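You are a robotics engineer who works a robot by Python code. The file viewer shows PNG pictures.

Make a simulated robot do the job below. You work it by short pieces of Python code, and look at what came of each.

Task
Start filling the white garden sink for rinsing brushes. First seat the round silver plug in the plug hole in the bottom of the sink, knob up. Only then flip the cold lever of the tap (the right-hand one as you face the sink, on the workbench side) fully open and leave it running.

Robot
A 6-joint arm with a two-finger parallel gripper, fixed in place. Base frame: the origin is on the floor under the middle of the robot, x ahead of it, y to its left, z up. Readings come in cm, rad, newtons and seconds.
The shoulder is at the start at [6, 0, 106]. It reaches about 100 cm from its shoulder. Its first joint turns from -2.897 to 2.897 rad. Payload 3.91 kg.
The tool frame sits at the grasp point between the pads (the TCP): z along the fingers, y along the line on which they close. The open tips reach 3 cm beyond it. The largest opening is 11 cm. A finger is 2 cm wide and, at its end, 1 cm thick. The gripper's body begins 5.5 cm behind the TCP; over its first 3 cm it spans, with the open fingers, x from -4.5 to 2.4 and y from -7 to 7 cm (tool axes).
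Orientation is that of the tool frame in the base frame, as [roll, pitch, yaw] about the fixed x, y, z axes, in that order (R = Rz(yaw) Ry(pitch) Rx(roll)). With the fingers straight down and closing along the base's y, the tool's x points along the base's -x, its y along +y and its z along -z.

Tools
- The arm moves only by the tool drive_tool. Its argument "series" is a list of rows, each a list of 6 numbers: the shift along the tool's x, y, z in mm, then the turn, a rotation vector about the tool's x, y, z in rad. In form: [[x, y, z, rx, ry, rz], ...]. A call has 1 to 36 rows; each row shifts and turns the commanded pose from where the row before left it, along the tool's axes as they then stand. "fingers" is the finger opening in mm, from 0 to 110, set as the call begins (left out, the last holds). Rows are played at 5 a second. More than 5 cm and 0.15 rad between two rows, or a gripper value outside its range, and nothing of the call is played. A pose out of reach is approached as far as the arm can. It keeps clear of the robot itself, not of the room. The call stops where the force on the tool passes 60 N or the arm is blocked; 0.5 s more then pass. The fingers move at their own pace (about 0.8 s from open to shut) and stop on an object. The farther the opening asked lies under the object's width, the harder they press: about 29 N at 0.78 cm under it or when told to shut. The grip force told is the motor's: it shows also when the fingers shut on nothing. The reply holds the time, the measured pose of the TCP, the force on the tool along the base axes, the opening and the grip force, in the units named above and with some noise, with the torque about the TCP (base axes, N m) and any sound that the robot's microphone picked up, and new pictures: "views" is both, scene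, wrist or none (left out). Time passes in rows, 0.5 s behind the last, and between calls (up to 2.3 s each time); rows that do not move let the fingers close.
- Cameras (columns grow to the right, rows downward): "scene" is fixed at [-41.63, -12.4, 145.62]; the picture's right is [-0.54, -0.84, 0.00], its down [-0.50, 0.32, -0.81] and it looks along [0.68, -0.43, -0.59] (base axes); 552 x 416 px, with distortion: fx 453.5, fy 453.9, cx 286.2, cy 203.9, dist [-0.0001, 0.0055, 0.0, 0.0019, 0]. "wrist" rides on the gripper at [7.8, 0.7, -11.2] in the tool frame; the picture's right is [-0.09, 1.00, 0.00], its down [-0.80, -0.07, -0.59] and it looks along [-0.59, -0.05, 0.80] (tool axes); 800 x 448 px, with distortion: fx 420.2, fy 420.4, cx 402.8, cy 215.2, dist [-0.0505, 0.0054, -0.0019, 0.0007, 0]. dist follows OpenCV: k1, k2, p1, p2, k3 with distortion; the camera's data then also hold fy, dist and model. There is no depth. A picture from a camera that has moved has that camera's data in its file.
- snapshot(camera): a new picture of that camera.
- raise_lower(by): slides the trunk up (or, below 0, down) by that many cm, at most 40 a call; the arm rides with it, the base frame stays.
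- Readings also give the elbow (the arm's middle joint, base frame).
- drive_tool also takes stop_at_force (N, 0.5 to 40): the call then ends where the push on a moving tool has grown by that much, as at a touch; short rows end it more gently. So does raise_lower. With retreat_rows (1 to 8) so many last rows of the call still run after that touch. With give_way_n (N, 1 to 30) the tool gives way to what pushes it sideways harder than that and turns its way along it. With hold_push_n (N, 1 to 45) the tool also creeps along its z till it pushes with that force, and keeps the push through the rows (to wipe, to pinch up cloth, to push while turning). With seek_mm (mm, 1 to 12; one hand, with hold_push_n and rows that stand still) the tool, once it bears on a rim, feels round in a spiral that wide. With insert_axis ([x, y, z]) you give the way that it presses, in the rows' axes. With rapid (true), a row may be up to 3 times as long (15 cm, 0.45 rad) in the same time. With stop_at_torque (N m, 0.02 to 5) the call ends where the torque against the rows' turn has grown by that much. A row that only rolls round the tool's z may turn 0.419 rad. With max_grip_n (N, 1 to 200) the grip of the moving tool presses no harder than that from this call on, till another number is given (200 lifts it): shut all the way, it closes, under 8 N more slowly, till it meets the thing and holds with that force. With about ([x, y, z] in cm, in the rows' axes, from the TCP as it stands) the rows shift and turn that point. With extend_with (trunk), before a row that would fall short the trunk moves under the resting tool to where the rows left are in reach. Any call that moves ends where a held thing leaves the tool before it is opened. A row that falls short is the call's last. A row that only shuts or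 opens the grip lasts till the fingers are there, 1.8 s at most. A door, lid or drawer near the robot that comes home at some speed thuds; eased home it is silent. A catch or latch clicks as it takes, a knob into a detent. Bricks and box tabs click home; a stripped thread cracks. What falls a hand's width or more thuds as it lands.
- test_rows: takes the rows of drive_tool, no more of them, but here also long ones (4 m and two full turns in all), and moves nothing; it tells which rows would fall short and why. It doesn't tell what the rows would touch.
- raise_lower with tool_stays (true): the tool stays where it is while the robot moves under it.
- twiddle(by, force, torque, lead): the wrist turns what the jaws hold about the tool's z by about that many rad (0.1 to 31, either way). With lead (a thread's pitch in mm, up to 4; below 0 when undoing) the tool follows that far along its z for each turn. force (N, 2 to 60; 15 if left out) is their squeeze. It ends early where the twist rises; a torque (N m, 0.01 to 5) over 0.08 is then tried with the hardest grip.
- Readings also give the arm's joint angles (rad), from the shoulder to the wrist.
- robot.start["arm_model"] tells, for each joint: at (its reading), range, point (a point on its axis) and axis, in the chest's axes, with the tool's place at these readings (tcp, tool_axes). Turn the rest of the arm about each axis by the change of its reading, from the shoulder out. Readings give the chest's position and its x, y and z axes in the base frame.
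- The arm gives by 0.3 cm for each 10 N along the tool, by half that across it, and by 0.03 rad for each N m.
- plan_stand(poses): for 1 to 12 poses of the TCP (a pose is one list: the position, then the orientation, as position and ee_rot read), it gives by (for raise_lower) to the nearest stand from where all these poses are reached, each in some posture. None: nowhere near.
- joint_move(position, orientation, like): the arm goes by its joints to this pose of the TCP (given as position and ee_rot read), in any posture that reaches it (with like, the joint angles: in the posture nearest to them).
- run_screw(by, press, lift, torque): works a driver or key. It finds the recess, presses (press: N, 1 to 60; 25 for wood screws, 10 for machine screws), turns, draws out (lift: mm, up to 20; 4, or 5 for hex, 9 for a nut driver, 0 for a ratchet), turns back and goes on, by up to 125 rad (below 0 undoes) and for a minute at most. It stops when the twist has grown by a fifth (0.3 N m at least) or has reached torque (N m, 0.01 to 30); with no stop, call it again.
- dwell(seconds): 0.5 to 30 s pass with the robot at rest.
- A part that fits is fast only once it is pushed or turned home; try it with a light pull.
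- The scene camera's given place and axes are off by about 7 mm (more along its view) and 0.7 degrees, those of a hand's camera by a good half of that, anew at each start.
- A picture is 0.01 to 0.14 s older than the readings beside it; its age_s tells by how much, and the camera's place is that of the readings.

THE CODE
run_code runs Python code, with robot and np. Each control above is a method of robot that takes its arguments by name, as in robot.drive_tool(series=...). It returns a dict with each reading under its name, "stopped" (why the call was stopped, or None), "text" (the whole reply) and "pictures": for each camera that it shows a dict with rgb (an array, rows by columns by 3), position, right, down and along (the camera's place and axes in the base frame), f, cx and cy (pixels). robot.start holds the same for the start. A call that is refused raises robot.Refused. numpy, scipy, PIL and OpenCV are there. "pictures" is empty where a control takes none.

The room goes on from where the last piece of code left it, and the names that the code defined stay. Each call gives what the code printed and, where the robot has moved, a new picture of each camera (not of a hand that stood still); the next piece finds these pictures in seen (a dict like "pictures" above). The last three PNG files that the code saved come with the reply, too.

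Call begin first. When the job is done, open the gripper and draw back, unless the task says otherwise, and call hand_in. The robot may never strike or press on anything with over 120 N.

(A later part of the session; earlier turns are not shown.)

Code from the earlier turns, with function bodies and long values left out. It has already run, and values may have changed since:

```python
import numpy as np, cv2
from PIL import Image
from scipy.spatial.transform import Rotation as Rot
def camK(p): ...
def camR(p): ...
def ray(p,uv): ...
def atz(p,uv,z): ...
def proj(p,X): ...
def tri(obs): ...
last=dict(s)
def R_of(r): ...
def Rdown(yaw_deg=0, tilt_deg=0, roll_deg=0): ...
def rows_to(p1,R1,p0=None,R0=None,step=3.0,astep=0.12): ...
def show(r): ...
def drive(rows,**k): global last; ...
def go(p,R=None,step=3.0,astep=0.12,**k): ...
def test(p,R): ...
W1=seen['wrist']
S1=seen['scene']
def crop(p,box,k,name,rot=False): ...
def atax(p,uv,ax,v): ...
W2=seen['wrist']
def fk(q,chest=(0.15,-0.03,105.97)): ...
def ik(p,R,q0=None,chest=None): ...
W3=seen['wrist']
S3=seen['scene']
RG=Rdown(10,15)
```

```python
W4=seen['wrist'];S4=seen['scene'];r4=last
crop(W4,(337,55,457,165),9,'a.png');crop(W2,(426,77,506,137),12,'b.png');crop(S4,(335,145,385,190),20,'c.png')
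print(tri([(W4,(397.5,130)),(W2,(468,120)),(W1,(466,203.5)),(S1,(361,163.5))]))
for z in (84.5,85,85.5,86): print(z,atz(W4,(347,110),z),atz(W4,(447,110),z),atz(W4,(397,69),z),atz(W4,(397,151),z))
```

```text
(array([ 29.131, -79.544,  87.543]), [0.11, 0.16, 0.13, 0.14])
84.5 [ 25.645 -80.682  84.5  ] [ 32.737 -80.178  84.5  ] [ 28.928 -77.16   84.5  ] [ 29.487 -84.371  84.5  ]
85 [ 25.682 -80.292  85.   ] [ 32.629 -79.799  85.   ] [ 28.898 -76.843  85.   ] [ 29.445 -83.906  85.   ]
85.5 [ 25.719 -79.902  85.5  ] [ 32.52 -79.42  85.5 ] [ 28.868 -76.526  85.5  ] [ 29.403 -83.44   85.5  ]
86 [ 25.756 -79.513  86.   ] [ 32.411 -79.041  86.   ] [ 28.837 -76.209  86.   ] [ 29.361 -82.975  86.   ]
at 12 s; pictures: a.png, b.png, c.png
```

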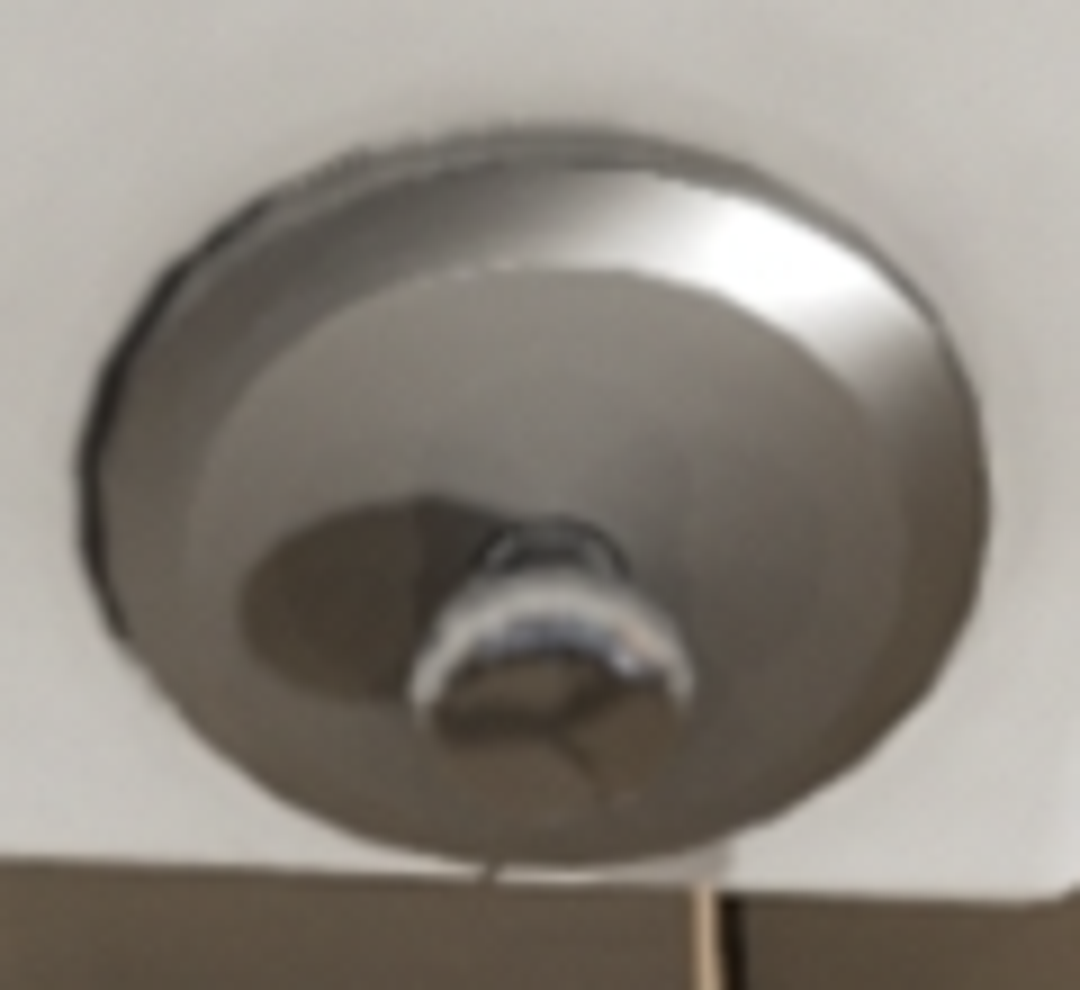

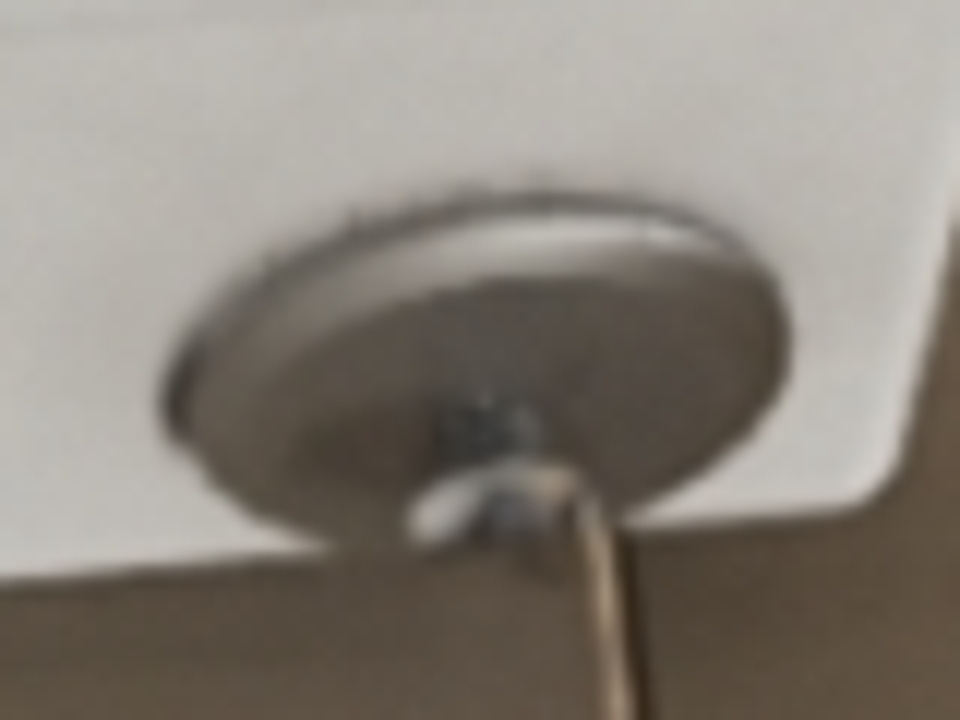

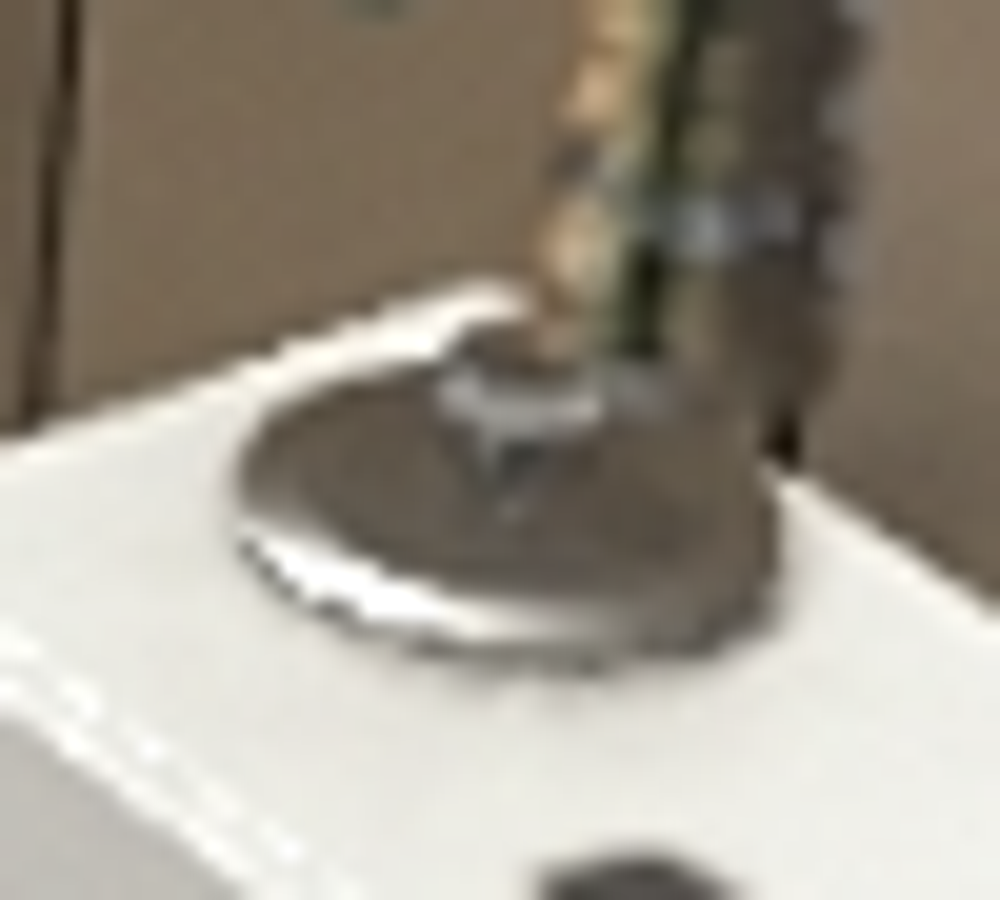

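```python
from PIL import ImageDraw
def overlay(p,X,box,k,name,cols=None):
    im=Image.fromarray(p['rgb']).crop(box);im=im.resize((im.width*k,im.height*k),Image.BICUBIC);d=ImageDraw.Draw(im)
    for i,(u,v) in enumerate(proj(p,X)):
        x=(u+.5-box[0])*k;y=(v+.5-box[1])*k;d.ellipse((x-3,y-3,x+3,y+3),fill='red' if cols is None else cols[i])
    im.save(name)
def tool2base(r,P): return np.array(r['position'])+np.atleast_2d(P)@R_of(r).T
P=[[x,y,z] for x in (-1,0,1) for y in (-3,3) for z in (3,0,-3)]
overlay(W4,tool2base(r4,P),(240,100,600,280),4,'a.png')
Rt=R_of(r4);print('cam in tool',Rt.T@(W4['position']-np.array(r4['position'])),(camR(W4)@Rt))
print(proj(W4,tool2base(r4,[[1,-3,3],[1,3,3],[-1,-3,3],[-1,3,3]])))
```

```text
cam in tool [  7.829   0.653 -11.152] [[-0.089  0.996  0.001]
 [-0.801 -0.071 -0.594]
 [-0.592 -0.054  0.804]]
[[322.025 143.237]
 [483.994 130.092]
 [332.041 188.26 ]
 [482.775 176.931]]
at 12 s; pictures: a.png
```

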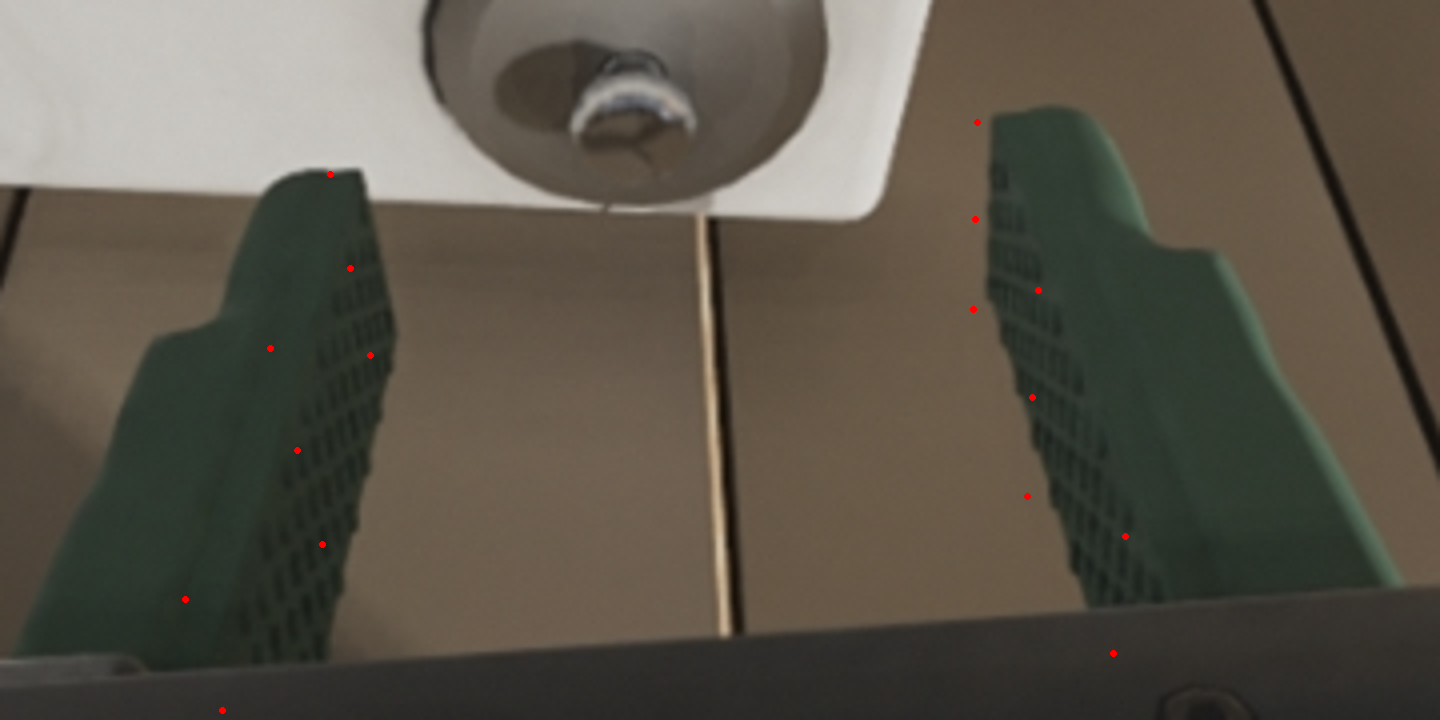

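```python
knob=np.array([28.93,-79.6,87.5]);zt=RG[:,2]
r=go(knob-6.0*zt,RG,step=1.5,fingers=45,stop_at_force=8)
r=go(knob-6.0*zt,RG)
W5=robot.snapshot(camera='wrist')['pictures']['wrist'];r5=last
overlay(W5,np.r_[tool2base(r5,[[0,0.2,6],[1,-2.05,3],[1,2.45,3]]),[[29.13,-79.54,87.54]]],(300,30,520,230),5,'a.png',cols=['red','red','red','blue'])
```

```text
t 15.5 pos [28.6, -77.86, 93.2] rot [3.139, 0.257, 1.749] F [0.1, -1.9, 0.1] T [0.0, 0.03, 0.0] w 4.47 g 0.1 
  q [1.197, 1.302, 0.0, 0.387, -0.051, 1.194, 0.206] elbow [20.54, -37.5, 122.12] chest [0.0, -0.32, 105.97] stopped None
   ["joints allow a turn about the tool's z of: [2.793, -3.142]"]
t 16.0 pos [28.52, -78.09, 93.31] rot [-3.139, 0.264, 1.744] F [-0.2, 0.3, -0.1] T [-0.03, 0.0, 0.01] w 4.47 g 0.1 
  q [1.194, 1.307, 0.0, 0.379, -0.061, 1.196, 0.218] elbow [20.77, -37.15, 122.29] chest [0.0, -0.31, 105.97] stopped None
   ["joints allow a turn about the tool's z of: [2.793, -3.142]"]
at 16 s; pictures: scene, wrist, a.png
```

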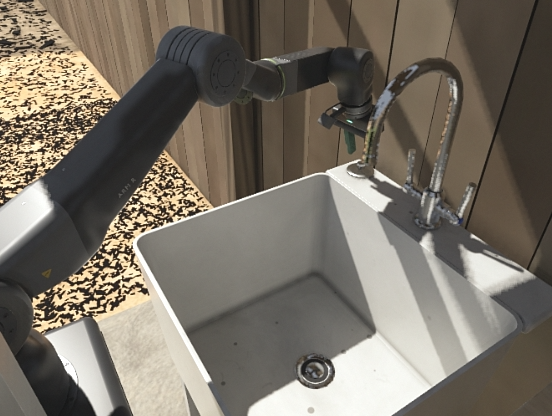

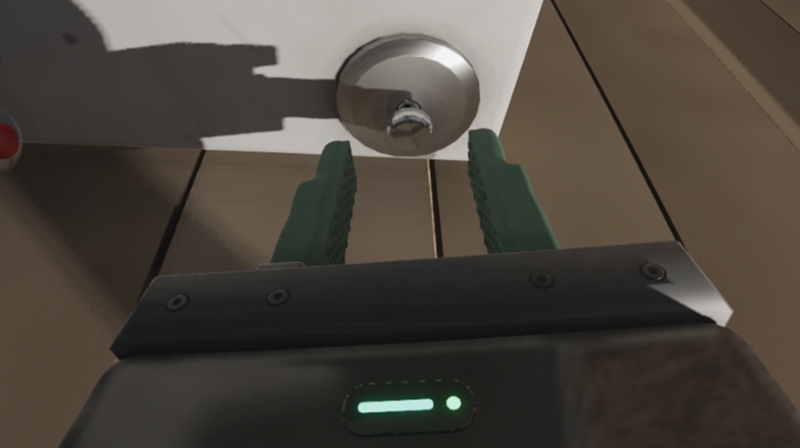

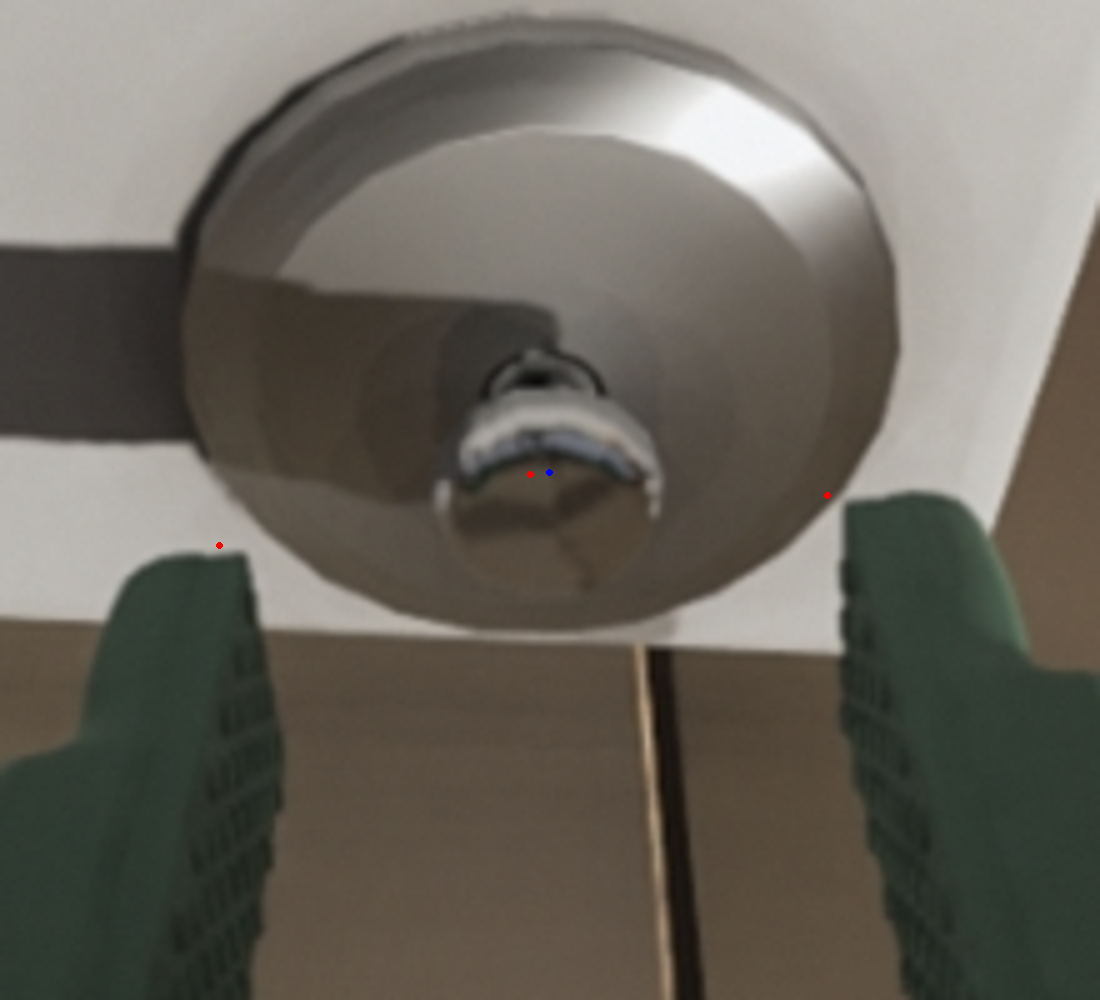

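```python
CT=dict(W5);CT['position']=np.array([7.8,0.7,-11.2]);M=np.array([[-0.089,0.996,0.001],[-0.801,-0.071,-0.594],[-0.592,-0.054,0.804]])
print(R_of(r5).T@(W5['position']-np.array(r5['position'])),camR(W5)@R_of(r5))
CT['position']=R_of(r4).T@(W4['position']-np.array(r4['position']))
CT['right'],CT['down'],CT['along']=M
for n,uv in [('L110',(268,148.5)),('R110',(553,124)),('L60',(330,142)),('R60',(488,128.5)),('L45',(349,140.5)),('R45',(469,130.5)),('Lfar',(356.5,181)),('Rfar',(468,172))]:
    print(n,atz(CT,uv,3))
for z in (5,5.5,6,6.5): print(z,atz(CT,(409.3,128),z))
print(tri([(W5,(409.3,128)),(W4,(398,131.5)),(W2,(468,121)),(S1,(361,163.5))]))
print(tri([(W5,(409.3,128)),(W4,(398,131.5)),(W2,(468,121))]))
```

```text
[  7.752   0.767 -11.213] [[-0.088  0.996  0.   ]
 [-0.801 -0.071 -0.595]
 [-0.592 -0.053  0.804]]
L110 [ 0.968 -5.086  3.   ]
R110 [1.022 5.503 3.   ]
L60 [ 1.017 -2.695  3.   ]
R60 [1.043 3.144 3.   ]
L45 [ 1.013 -1.979  3.   ]
R45 [1.023 2.453 3.   ]
Lfar [-0.756 -1.972  3.   ]
Rfar [-0.733  2.419  3.   ]
5 [0.391 0.237 5.   ]
5.5 [0.16  0.224 5.5  ]
6 [-0.07   0.211  6.   ]
6.5 [-0.3    0.199  6.5  ]
(array([ 29.138, -79.634,  87.638]), [0.04, 0.08, 0.16, 0.27])
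(array([ 29.117, -79.477,  87.916]), [0.02, 0.02, 0.01])
at 16 s; pictures: none, as the robot has not moved
```

```python
knob=np.array([28.88,-79.62,87.65])
r=go(knob-2.0*zt+[0,0,1.2],RG,step=0.8,fingers=36,stop_at_force=5)
r=go(knob-2.0*zt,RG,step=0.2,stop_at_force=4)
W6=robot.snapshot(camera='wrist')['pictures']['wrist'];crop(W6,(270,20,550,250),4,'a.png')
```

```text
t 17.6 pos [28.86, -79.18, 90.89] rot [-3.139, 0.262, 1.744] F [-0.5, 0.1, 0.5] T [0.0, 0.0, 0.01] w 3.58 g 0.1 
  q [1.196, 1.375, 0.0, 0.298, -0.059, 1.208, 0.216] elbow [21.28, -38.6, 119.28] chest [0.0, -0.32, 105.97] stopped None
   ["joints allow a turn about the tool's z of: [2.793, -3.142]"]
t 19.7 pos [28.92, -79.13, 89.9] rot [3.14, 0.267, 1.75] F [-0.4, -0.2, 0.6] T [-0.02, 0.03, 0.03] w 3.58 g 0.0 
  q [1.197, 1.381, 0.0, 0.318, -0.052, 1.178, 0.206] elbow [21.24, -38.47, 118.94] chest [0.0, -0.31, 105.96] stopped stopped in row 7: the force on the tool changed by as much as was asked; the commanded pose now lies on the row's line, as far along as the tool got
   ["joints allow a turn about the tool's z of: [2.793, -3.142]", "stopped in row 7: the force on the tool changed by as much as was asked; the commanded pose now lies on the row's line, as far along as the tool got"]
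at 20 s; pictures: scene, wrist, a.png
```

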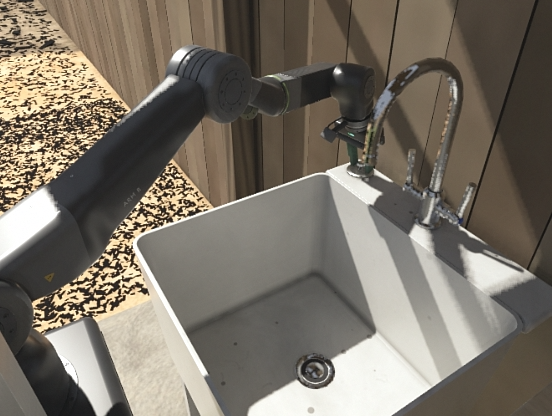

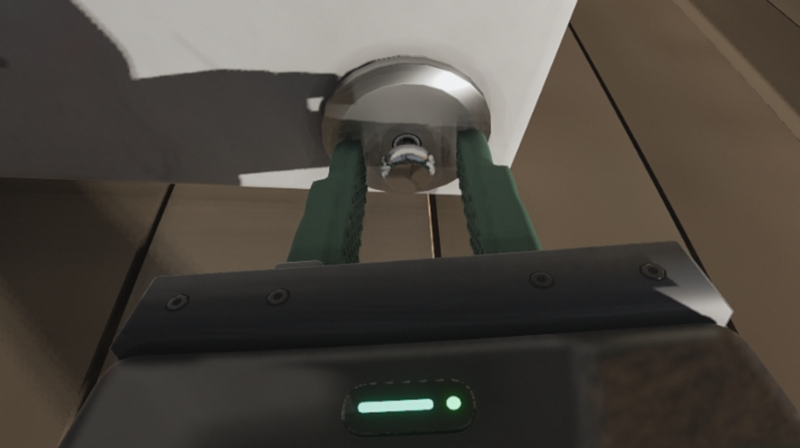

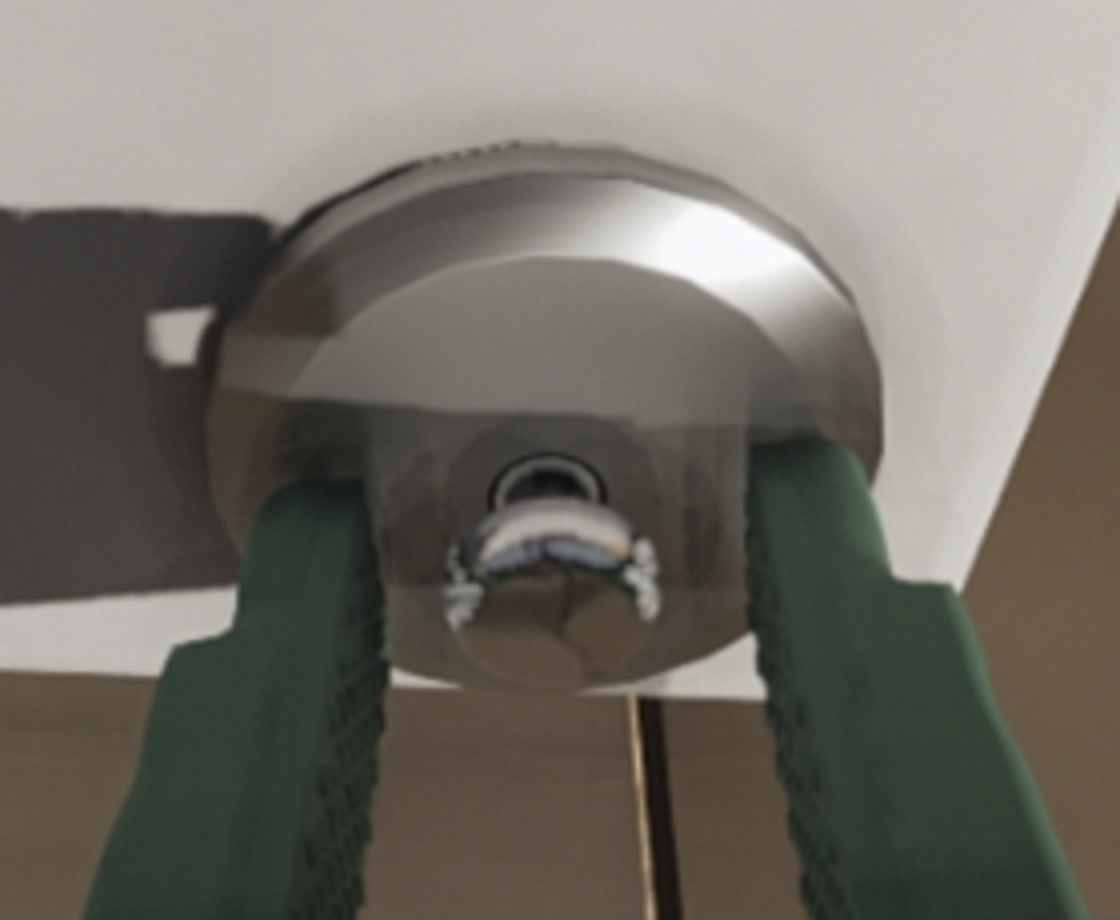

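```python
up=RG.T@np.array([0,0,1.])
r=drive([list(up*1.0)+[0,0,0]])
r=drive([[0]*6]*6,fingers=0)
rg=last
W7=robot.snapshot(camera='wrist')['pictures']['wrist'];crop(W7,(270,20,550,250),4,'a.png')
r=drive([list(up*5.0)+[0,0,0]]*6+[[0]*6]*3)
W8=robot.snapshot(camera='wrist')['pictures']['wrist'];crop(W8,(270,20,550,250),4,'b.png')
S8=robot.snapshot(camera='scene')['pictures']['scene'];crop(S8,(325,115,400,190),12,'c.png')
```

```text
t 20.2 pos [28.78, -79.11, 89.91] rot [3.139, 0.267, 1.75] F [-0.4, -0.6, 0.0] T [0.0, 0.0, -0.03] w 3.58 g 0.0 
  q [1.197, 1.379, 0.0, 0.319, -0.052, 1.178, 0.206] elbow [21.24, -38.47, 118.94] chest [0.0, -0.31, 105.97] stopped None
   ["joints allow a turn about the tool's z of: [2.793, -3.142]"]
t 22.0 pos [28.81, -79.09, 89.92] rot [3.137, 0.265, 1.751] F [-0.1, 0.2, 1.3] T [0.03, -0.01, 0.01] w 1.9 g 29.3 
  q [1.197, 1.379, 0.0, 0.318, -0.051, 1.182, 0.206] elbow [21.24, -38.47, 118.94] chest [0.0, -0.31, 105.97] stopped None
   ['mean force: [0.32, -0.22, 0.36]', "joints allow a turn about the tool's z of: [2.793, -3.142]"]
t 23.9 pos [28.81, -79.02, 92.88] rot [3.139, 0.265, 1.751] F [-0.6, 1.2, 0.5] T [0.01, -0.03, 0.03] w 1.9 g 28.9 
  q [1.199, 1.349, 0.0, 0.298, -0.051, 1.23, 0.202] elbow [21.03, -38.12, 120.24] chest [0.0, -0.32, 105.97] stopped None
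   ['mean force: [-0.02, -0.13, -0.5]', "joints allow a turn about the tool's z of: [2.793, -3.142]"]
at 24 s; pictures: scene, wrist, a.png, b.png, c.png
```

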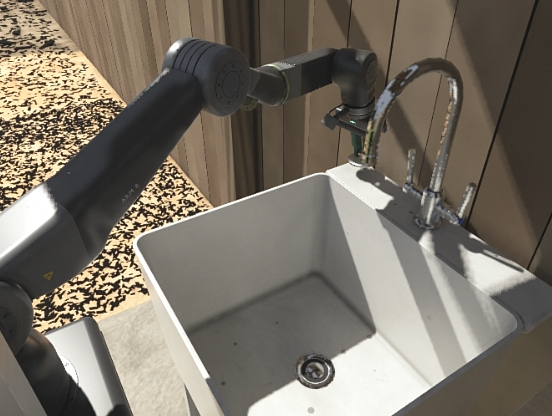

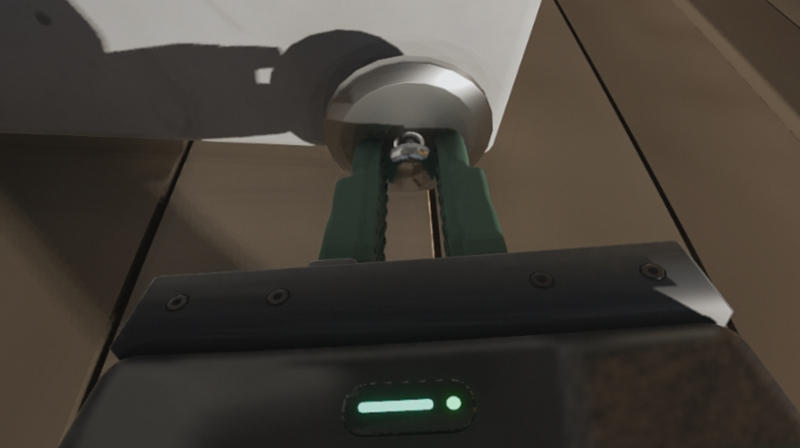

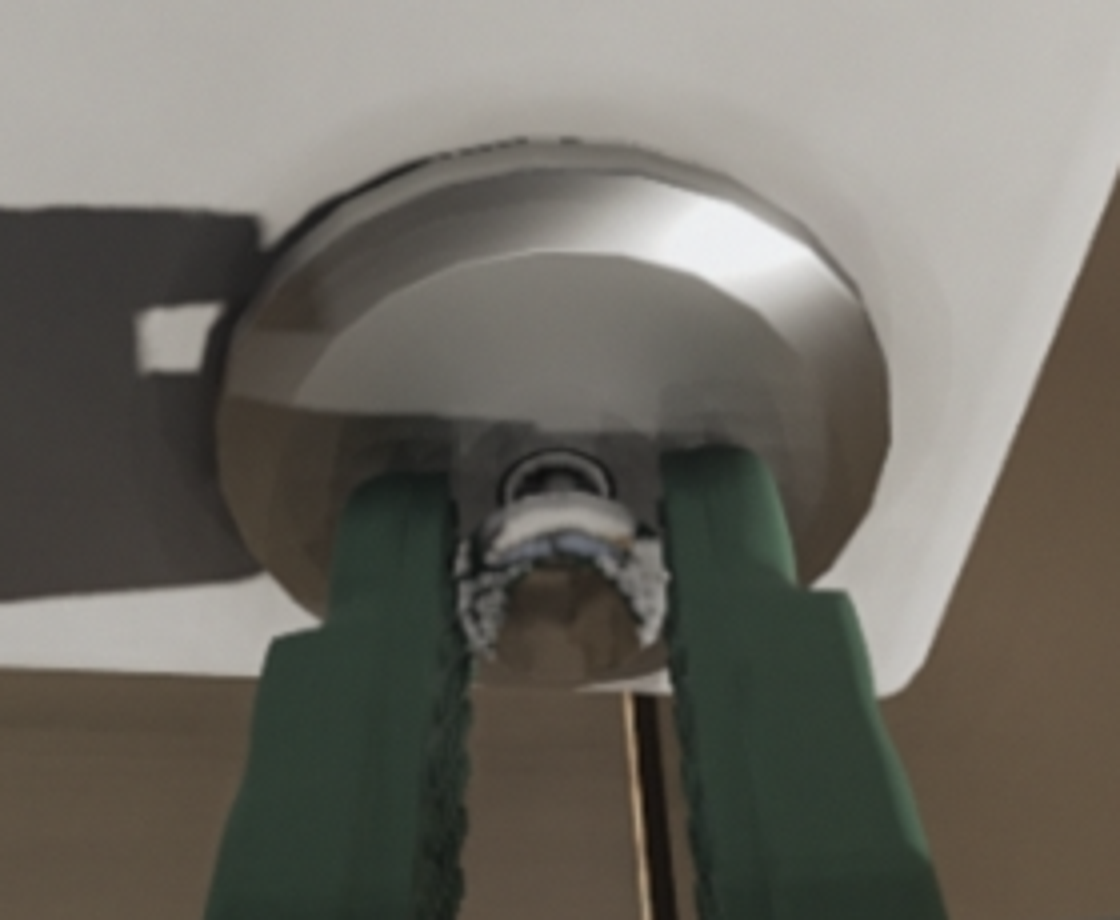

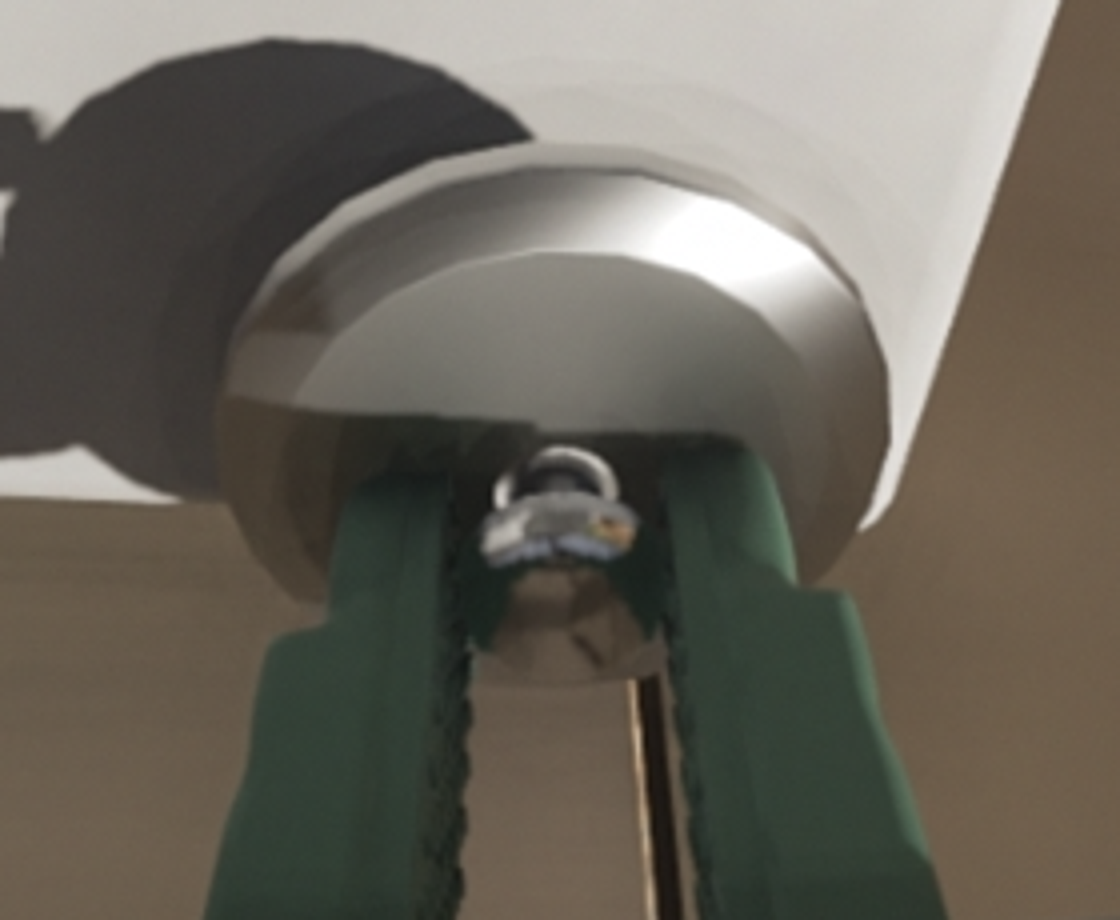

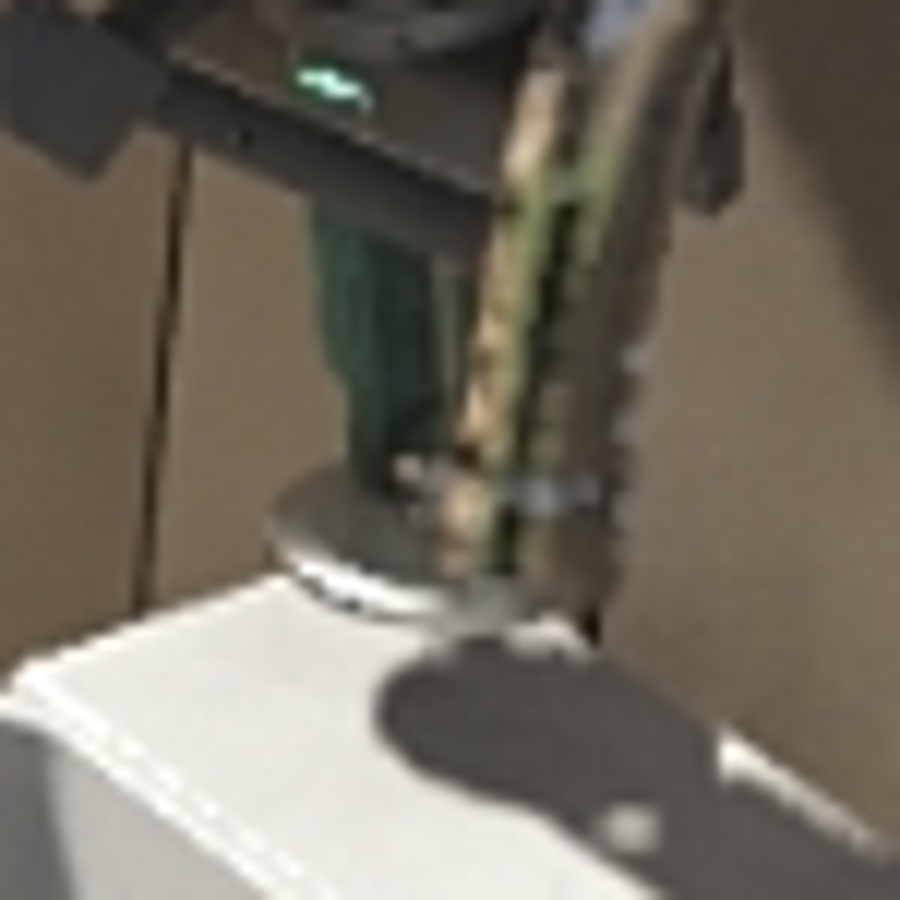

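```python
from scipy.spatial import cKDTree
def seg(a,b,d=1.0):
    a=np.array(a,float);b=np.array(b,float);n=int(np.linalg.norm(b-a)/d)+2;return np.linspace(a,b,n)
def poly(P,d=1.0): return np.vstack([seg(P[i],P[i+1],d) for i in range(len(P)-1)])
spout=poly([(6.3,-59.6,105),(6.3,-59.9,112.7),(6.3,-63.2,118.2),(6.3,-69.5,121),(6.3,-75.5,118.7),(6.3,-79,113),(6.3,-79.3,85)],0.5)
walls=[]
for z in np.arange(53,85.1,2):
    k=(85-z)/32*4.5
    walls.append(poly([(-21.5+k,-24.5-k,z),(33.5-k,-24.5-k,z),(33.5-k,-72.5+k*0.6,z),(-21.5+k,-72.5+k*0.6,z),(-21.5+k,-24.5-k,z)],1.5))
ledge=np.array([(x,y,85) for x in np.arange(-22,34.5,1) for y in np.arange(-84,-72,1)])
OB={'spout':(cKDTree(spout),1.3),'basin':(cKDTree(np.vstack(walls)),0.3),'ledge':(cKDTree(ledge),0),'hot':(cKDTree(seg((13.5,-79.3,89.5),(14.2,-79.3,99))),0.8)}
def body(q,chest,w=2.0):
    P,t,R=fk(q,chest);ax=P[4]-P[3]
    # point on the forearm axis beside the wrist
    T5=Rot.from_matrix(np.eye(3))
    pts={'upper':(seg(P[1],P[3]),7.5),'elbow':(P[3:4],10),'fore':(poly([P[3],P[4],P[5]]),7.0),'wrist':(seg(P[5],t-R[:,2]*11),6.0)}
    box=np.array([(x,y,z) for x in (-4.5,-1,2.4) for y in np.linspace(-7.5,7.5,9) for z in (-5.5,-8,-11)])
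    pts['hand']=(t+box@R.T,0.3);pts['cam']=(t+np.array([[8.5,0.7,-12.2]])@R.T,3.5)
    pts['fing']=(t+np.array([(0,sg*(w/2+0.6),z) for sg in (-1,1) for z in np.linspace(-5,2,8)])@R.T,1.1)
    return pts
def clear(path,chest=None,w=2.0,q0=None):
    chest=np.array(last['chest position'] if chest is None else chest);q=np.array(last['joint angles'] if q0 is None else q0)
    p0=np.array(last['position']);R0=R_of(last)
    if q0 is not None: _,p0,R0=fk(q,chest)
    for p1,R1 in path:
        best={};rv=Rot.from_matrix(R0.T@R1).as_rotvec();worst=0;m5=9
        for a in np.linspace(0,1,9)[1:]:
            q,P,c=ik(p0+(np.array(p1)-p0)*a,R0@Rot.from_rotvec(rv*a).as_matrix(),q,chest);worst=max(worst,c);m5=min(m5,abs(q[5]))
            for n,(X,rad) in body(q,chest,w).items():
                for o,(T,ro) in OB.items():
                    d=T.query(X)[0].min()-rad-ro
                    if d<best.get(o,(99,))[0]: best[o]=(round(float(d),1),n)
                d=X[:,1].min()+86.3-rad
                if d<best.get('wall',(99,))[0]: best['wall']=(round(float(d),1),n)
        print(np.round(p1,1),best,'q',q.round(2),'min q5 %.2f ikerr %.3f'%(m5,worst));p0=np.array(p1,float);R0=R1
    return q
RD=Rdown(70,15)
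path=[([27,-55,97],RG),([17,-45,97],RD),([13,-45,76],RD),([6,-51,66],RD),([6,-51,57.5],RD)]
clear(path);clear(path,chest=[0,-0.3,98]);
```

```text
[ 27 -55  97] {'spout': (11.5, 'hand'), 'basin': (5.6, 'fing'), 'ledge': (5.4, 'fing'), 'hot': (6.2, 'hand'), 'wall': (5.8, 'hand')} q [ 1.06  0.76  0.    1.42 -0.13  0.72  0.42] min q5 0.72 ikerr 0.000
[ 17 -45  97] {'spout': (8.3, 'hand'), 'basin': (10.4, 'fing'), 'ledge': (19.8, 'fing'), 'hot': (20.5, 'hand'), 'wall': (27.2, 'hand')} q [ 1.29  0.58  0.    1.67  0.31  0.76 -1.15] min q5 0.66 ikerr 0.000
[ 13 -45  76] {'spout': (8.1, 'hand'), 'basin': (10.9, 'hand'), 'ledge': (19.7, 'hand'), 'hot': (25.2, 'hand'), 'wall': (33.0, 'hand')} q [ 1.4   1.04  0.    1.64  0.62  0.39 -1.62] min q5 0.39 ikerr 0.000
[  6 -51  66] {'spout': (7.8, 'fore'), 'basin': (11.5, 'hand'), 'ledge': (15.8, 'hand'), 'hot': (23.9, 'hand'), 'wall': (27.0, 'hand')} q [ 1.56  1.31 -0.    1.36  0.6   0.45 -1.75] min q5 0.40 ikerr 0.000
[  6.  -51.   57.5] {'spout': (5.8, 'elbow'), 'basin': (10.6, 'cam'), 'ledge': (16.3, 'hand'), 'hot': (24.7, 'hand'), 'wall': (27.0, 'hand')} q [ 1.57  1.5   0.    1.22  0.66  0.4  -1.83] min q5 0.40 ikerr 0.000
[ 27 -55  97] {'spout': (11.5, 'hand'), 'basin': (5.6, 'fing'), 'ledge': (5.4, 'fing'), 'hot': (6.2, 'hand'), 'wall': (5.8, 'hand')} q [ 1.06  0.65  0.    1.34 -0.11  0.91  0.39] min q5 0.91 ikerr 0.000
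[ 17 -45  97] {'spout': (8.3, 'hand'), 'basin': (10.4, 'fing'), 'ledge': (19.8, 'fing'), 'hot': (20.5, 'hand'), 'wall': (27.2, 'hand')} q [ 1.28  0.44 -0.    1.6   0.26  0.96 -1.07] min q5 0.86 ikerr 0.000
[ 13 -45  76] {'spout': (8.1, 'hand'), 'basin': (10.9, 'hand'), 'ledge': (19.7, 'hand'), 'hot': (25.2, 'hand'), 'wall': (33.0, 'hand')} q [ 1.39  0.85 -0.    1.7   0.48  0.51 -1.45] min q5 0.51 ikerr 0.000
[  6 -51  66] {'spout': (9.3, 'fore'), 'basin': (11.5, 'hand'), 'ledge': (15.8, 'hand'), 'hot': (23.9, 'hand'), 'wall': (27.0, 'hand')} q [ 1.56  1.13 -0.    1.45  0.51  0.52 -1.65] min q5 0.50 ikerr 0.000
[  6.  -51.   57.5] {'spout': (7.9, 'elbow'), 'basin': (10.6, 'cam'), 'ledge': (16.3, 'hand'), 'hot': (24.7, 'hand'), 'wall': (27.0, 'hand')} q [ 1.56  1.32 -0.    1.35  0.6   0.44 -1.76] min q5 0.44 ikerr 0.000
at 24 s; pictures: none, as the robot has not moved
```

```python
r=go([28,-70,96],RG,step=1.5)
r=go([27,-53,97],RG,step=2)
r=go([17,-44,97],RD,step=2,astep=0.08)
last=robot.raise_lower(by=-7,tool_stays=True);show(last)
```

```text
t 25.8 pos [28.04, -70.21, 96.17] rot [3.14, 0.256, 1.742] F [-0.3, 0.1, -0.9] T [0.0, -0.01, -0.03] w 1.9 g 29.3 
  q [1.161, 1.054, 0.0, 0.833, -0.07, 1.005, 0.267] elbow [19.84, -31.97, 131.77] chest [-0.01, -0.27, 105.97] stopped None
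   ["joints allow a turn about the tool's z of: [2.618, -3.142]"]
t 28.0 pos [27.05, -52.8, 96.68] rot [-3.139, 0.265, 1.745] F [-0.2, 0.4, -0.5] T [-0.02, 0.02, 0.01] w 1.9 g 29.0 
  q [1.044, 0.721, 0.0, 1.496, -0.152, 0.681, 0.461] elbow [18.27, -21.29, 141.64] chest [-0.05, -0.09, 105.9] stopped None
   ["joints allow a turn about the tool's z of: [2.443, -3.316]"]
t 31.2 pos [16.9, -44.07, 97.11] rot [3.14, 0.267, 2.789] F [-0.1, 0.1, 0.2] T [-0.01, -0.01, 0.0] w 1.9 g 29.3 
  q [1.286, 0.555, 0.0, 1.698, 0.318, 0.752, -1.152] elbow [11.38, -17.61, 145.29] chest [-0.1, -0.08, 105.9] stopped None
   ["joints allow a turn about the tool's z of: [4.189, -1.745]"]
t 33.0 pos [16.94, -44.05, 97.11] rot [3.138, 0.266, 2.795] F [-0.3, 0.1, 0.5] T [0.0, 0.02, -0.01] w 1.9 g 29.4 
  q [1.285, 0.436, 0.0, 1.634, 0.271, 0.93, -1.087] elbow [9.79, -13.18, 140.18] chest [-0.07, -0.2, 99.05] stopped None
at 33 s; pictures: scene, wrist
```

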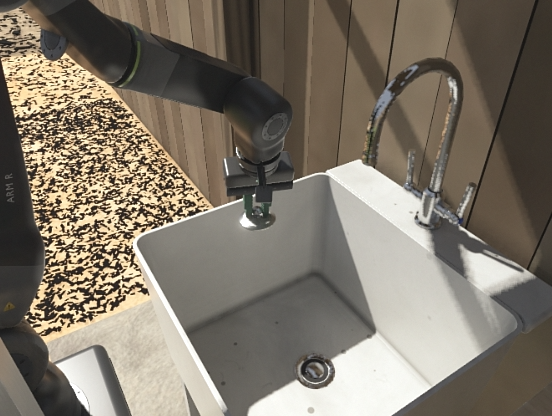

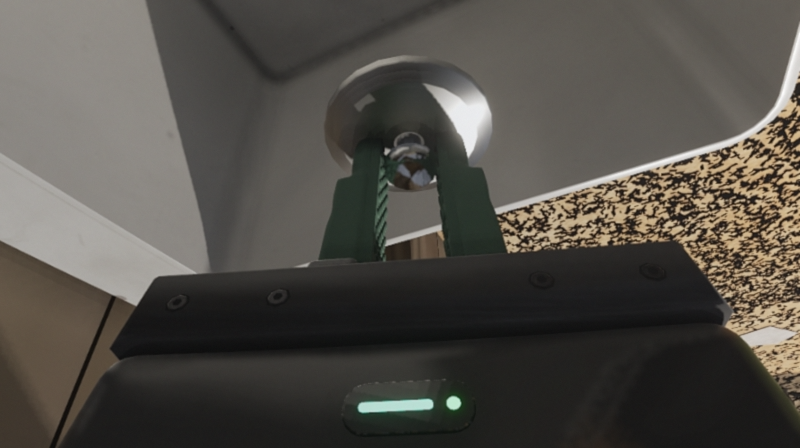

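```python
path=[([10,-44,80],RD),([2,-43,68],RD),([5,-43,61],RD)]
clear(path)
r=go([10,-44,80],RD,step=2)
r=go([2,-43,68],RD,step=1.5)
last=robot.dwell(seconds=0.5)
W9=robot.snapshot(camera='wrist')['pictures']['wrist'];Image.fromarray(W9['rgb']).save('a.png');r9=last
r=go([5,-43,61],RD,step=1.0)
last=robot.dwell(seconds=0.5);r10=last
W10=robot.snapshot(camera='wrist')['pictures']['wrist']
```

```text
[ 10 -44  80] {'spout': (8.7, 'hand'), 'basin': (10.4, 'hand'), 'ledge': (20.7, 'hand'), 'hot': (26.1, 'hand'), 'wall': (33.9, 'hand')} q [ 1.45  0.77  0.    1.73  0.45  0.56 -1.47] min q5 0.56 ikerr 0.000
[  2 -43  68] {'spout': (10.6, 'fore'), 'basin': (7.8, 'hand'), 'ledge': (20.8, 'hand'), 'hot': (27.0, 'hand'), 'wall': (34.1, 'hand')} q [ 1.66  1.06 -0.    1.66  0.64  0.43 -1.9 ] min q5 0.43 ikerr 0.000
[  5 -43  61] {'spout': (10.3, 'elbow'), 'basin': (6.8, 'hand'), 'ledge': (23.0, 'hand'), 'hot': (31.9, 'hand'), 'wall': (35.0, 'hand')} q [ 1.6   1.23 -0.    1.58  0.81  0.35 -2.03] min q5 0.35 ikerr 0.000
t 35.8 pos [10.02, -43.98, 80.07] rot [-3.137, 0.265, 2.791] F [-0.2, 0.0, -0.6] T [0.01, -0.03, -0.02] w 1.9 g 29.1 
  q [1.456, 0.768, 0.0, 1.733, 0.454, 0.56, -1.48] elbow [8.89, -26.22, 133.44] chest [-0.09, -0.23, 99.04] stopped None
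   ["joints allow a turn about the tool's z of: [4.363, -1.571]"]
t 38.2 pos [1.91, -42.93, 67.98] rot [3.139, 0.258, 2.796] F [0.6, 1.3, -0.5] T [0.02, 0.06, 0.0] w 1.9 g 28.9 
  q [1.663, 1.061, 0.0, 1.662, 0.641, 0.429, -1.904] elbow [2.96, -34.94, 124.6] chest [-0.14, -0.12, 99.07] stopped None
   ["joints allow a turn about the tool's z of: [4.887, -1.047]"]
t 41.0 pos [5.06, -43.06, 61.08] rot [3.14, 0.263, 2.794] F [0.1, -0.5, 0.1] T [0.01, 0.0, 0.01] w 1.9 g 29.1 
  q [1.606, 1.23, 0.0, 1.583, 0.813, 0.349, -2.028] elbow [4.53, -38.72, 117.84] chest [-0.13, -0.12, 99.07] stopped None
   ["joints allow a turn about the tool's z of: [5.061, -0.873]"]
at 41 s; pictures: scene, wrist, a.png
```

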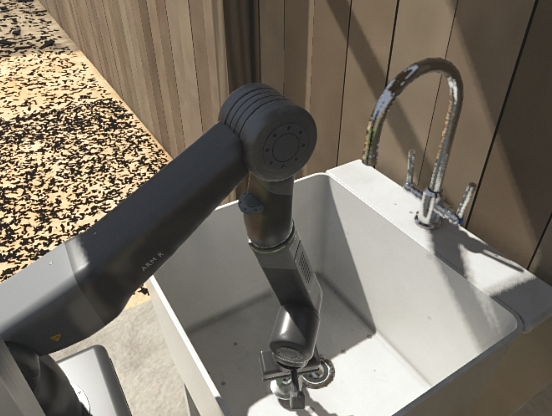

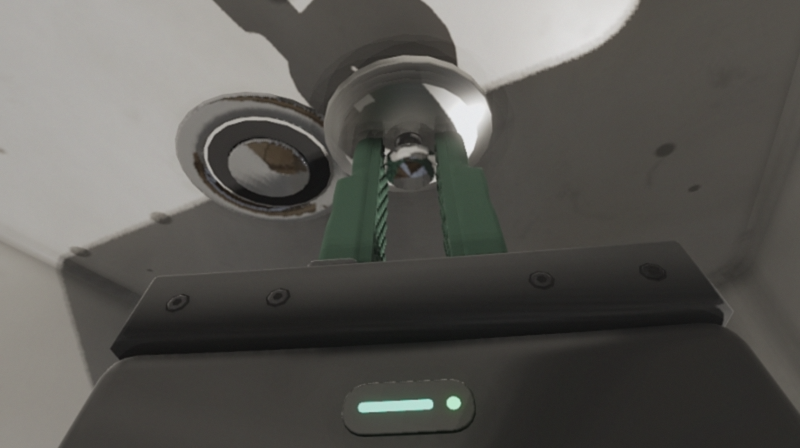

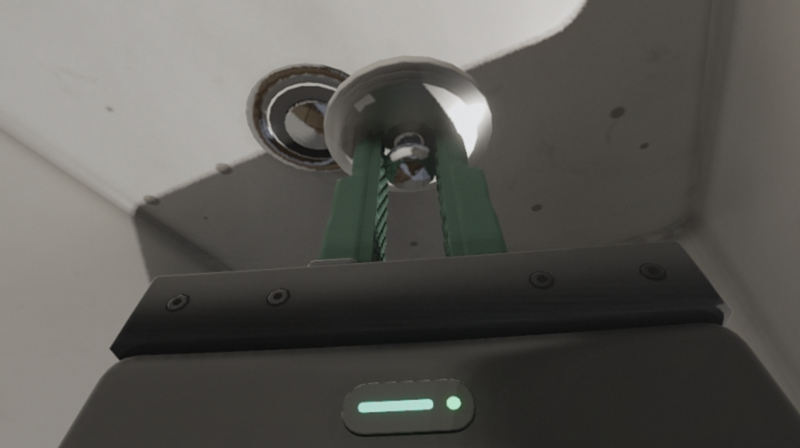

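```python
crop(W10,(165,80,355,230),7,'a.png');crop(W9,(235,55,365,180),8,'b.png');crop(W10,(315,45,505,205),7,'c.png')
```

```text
at 41 s; pictures: a.png, b.png, c.png
```

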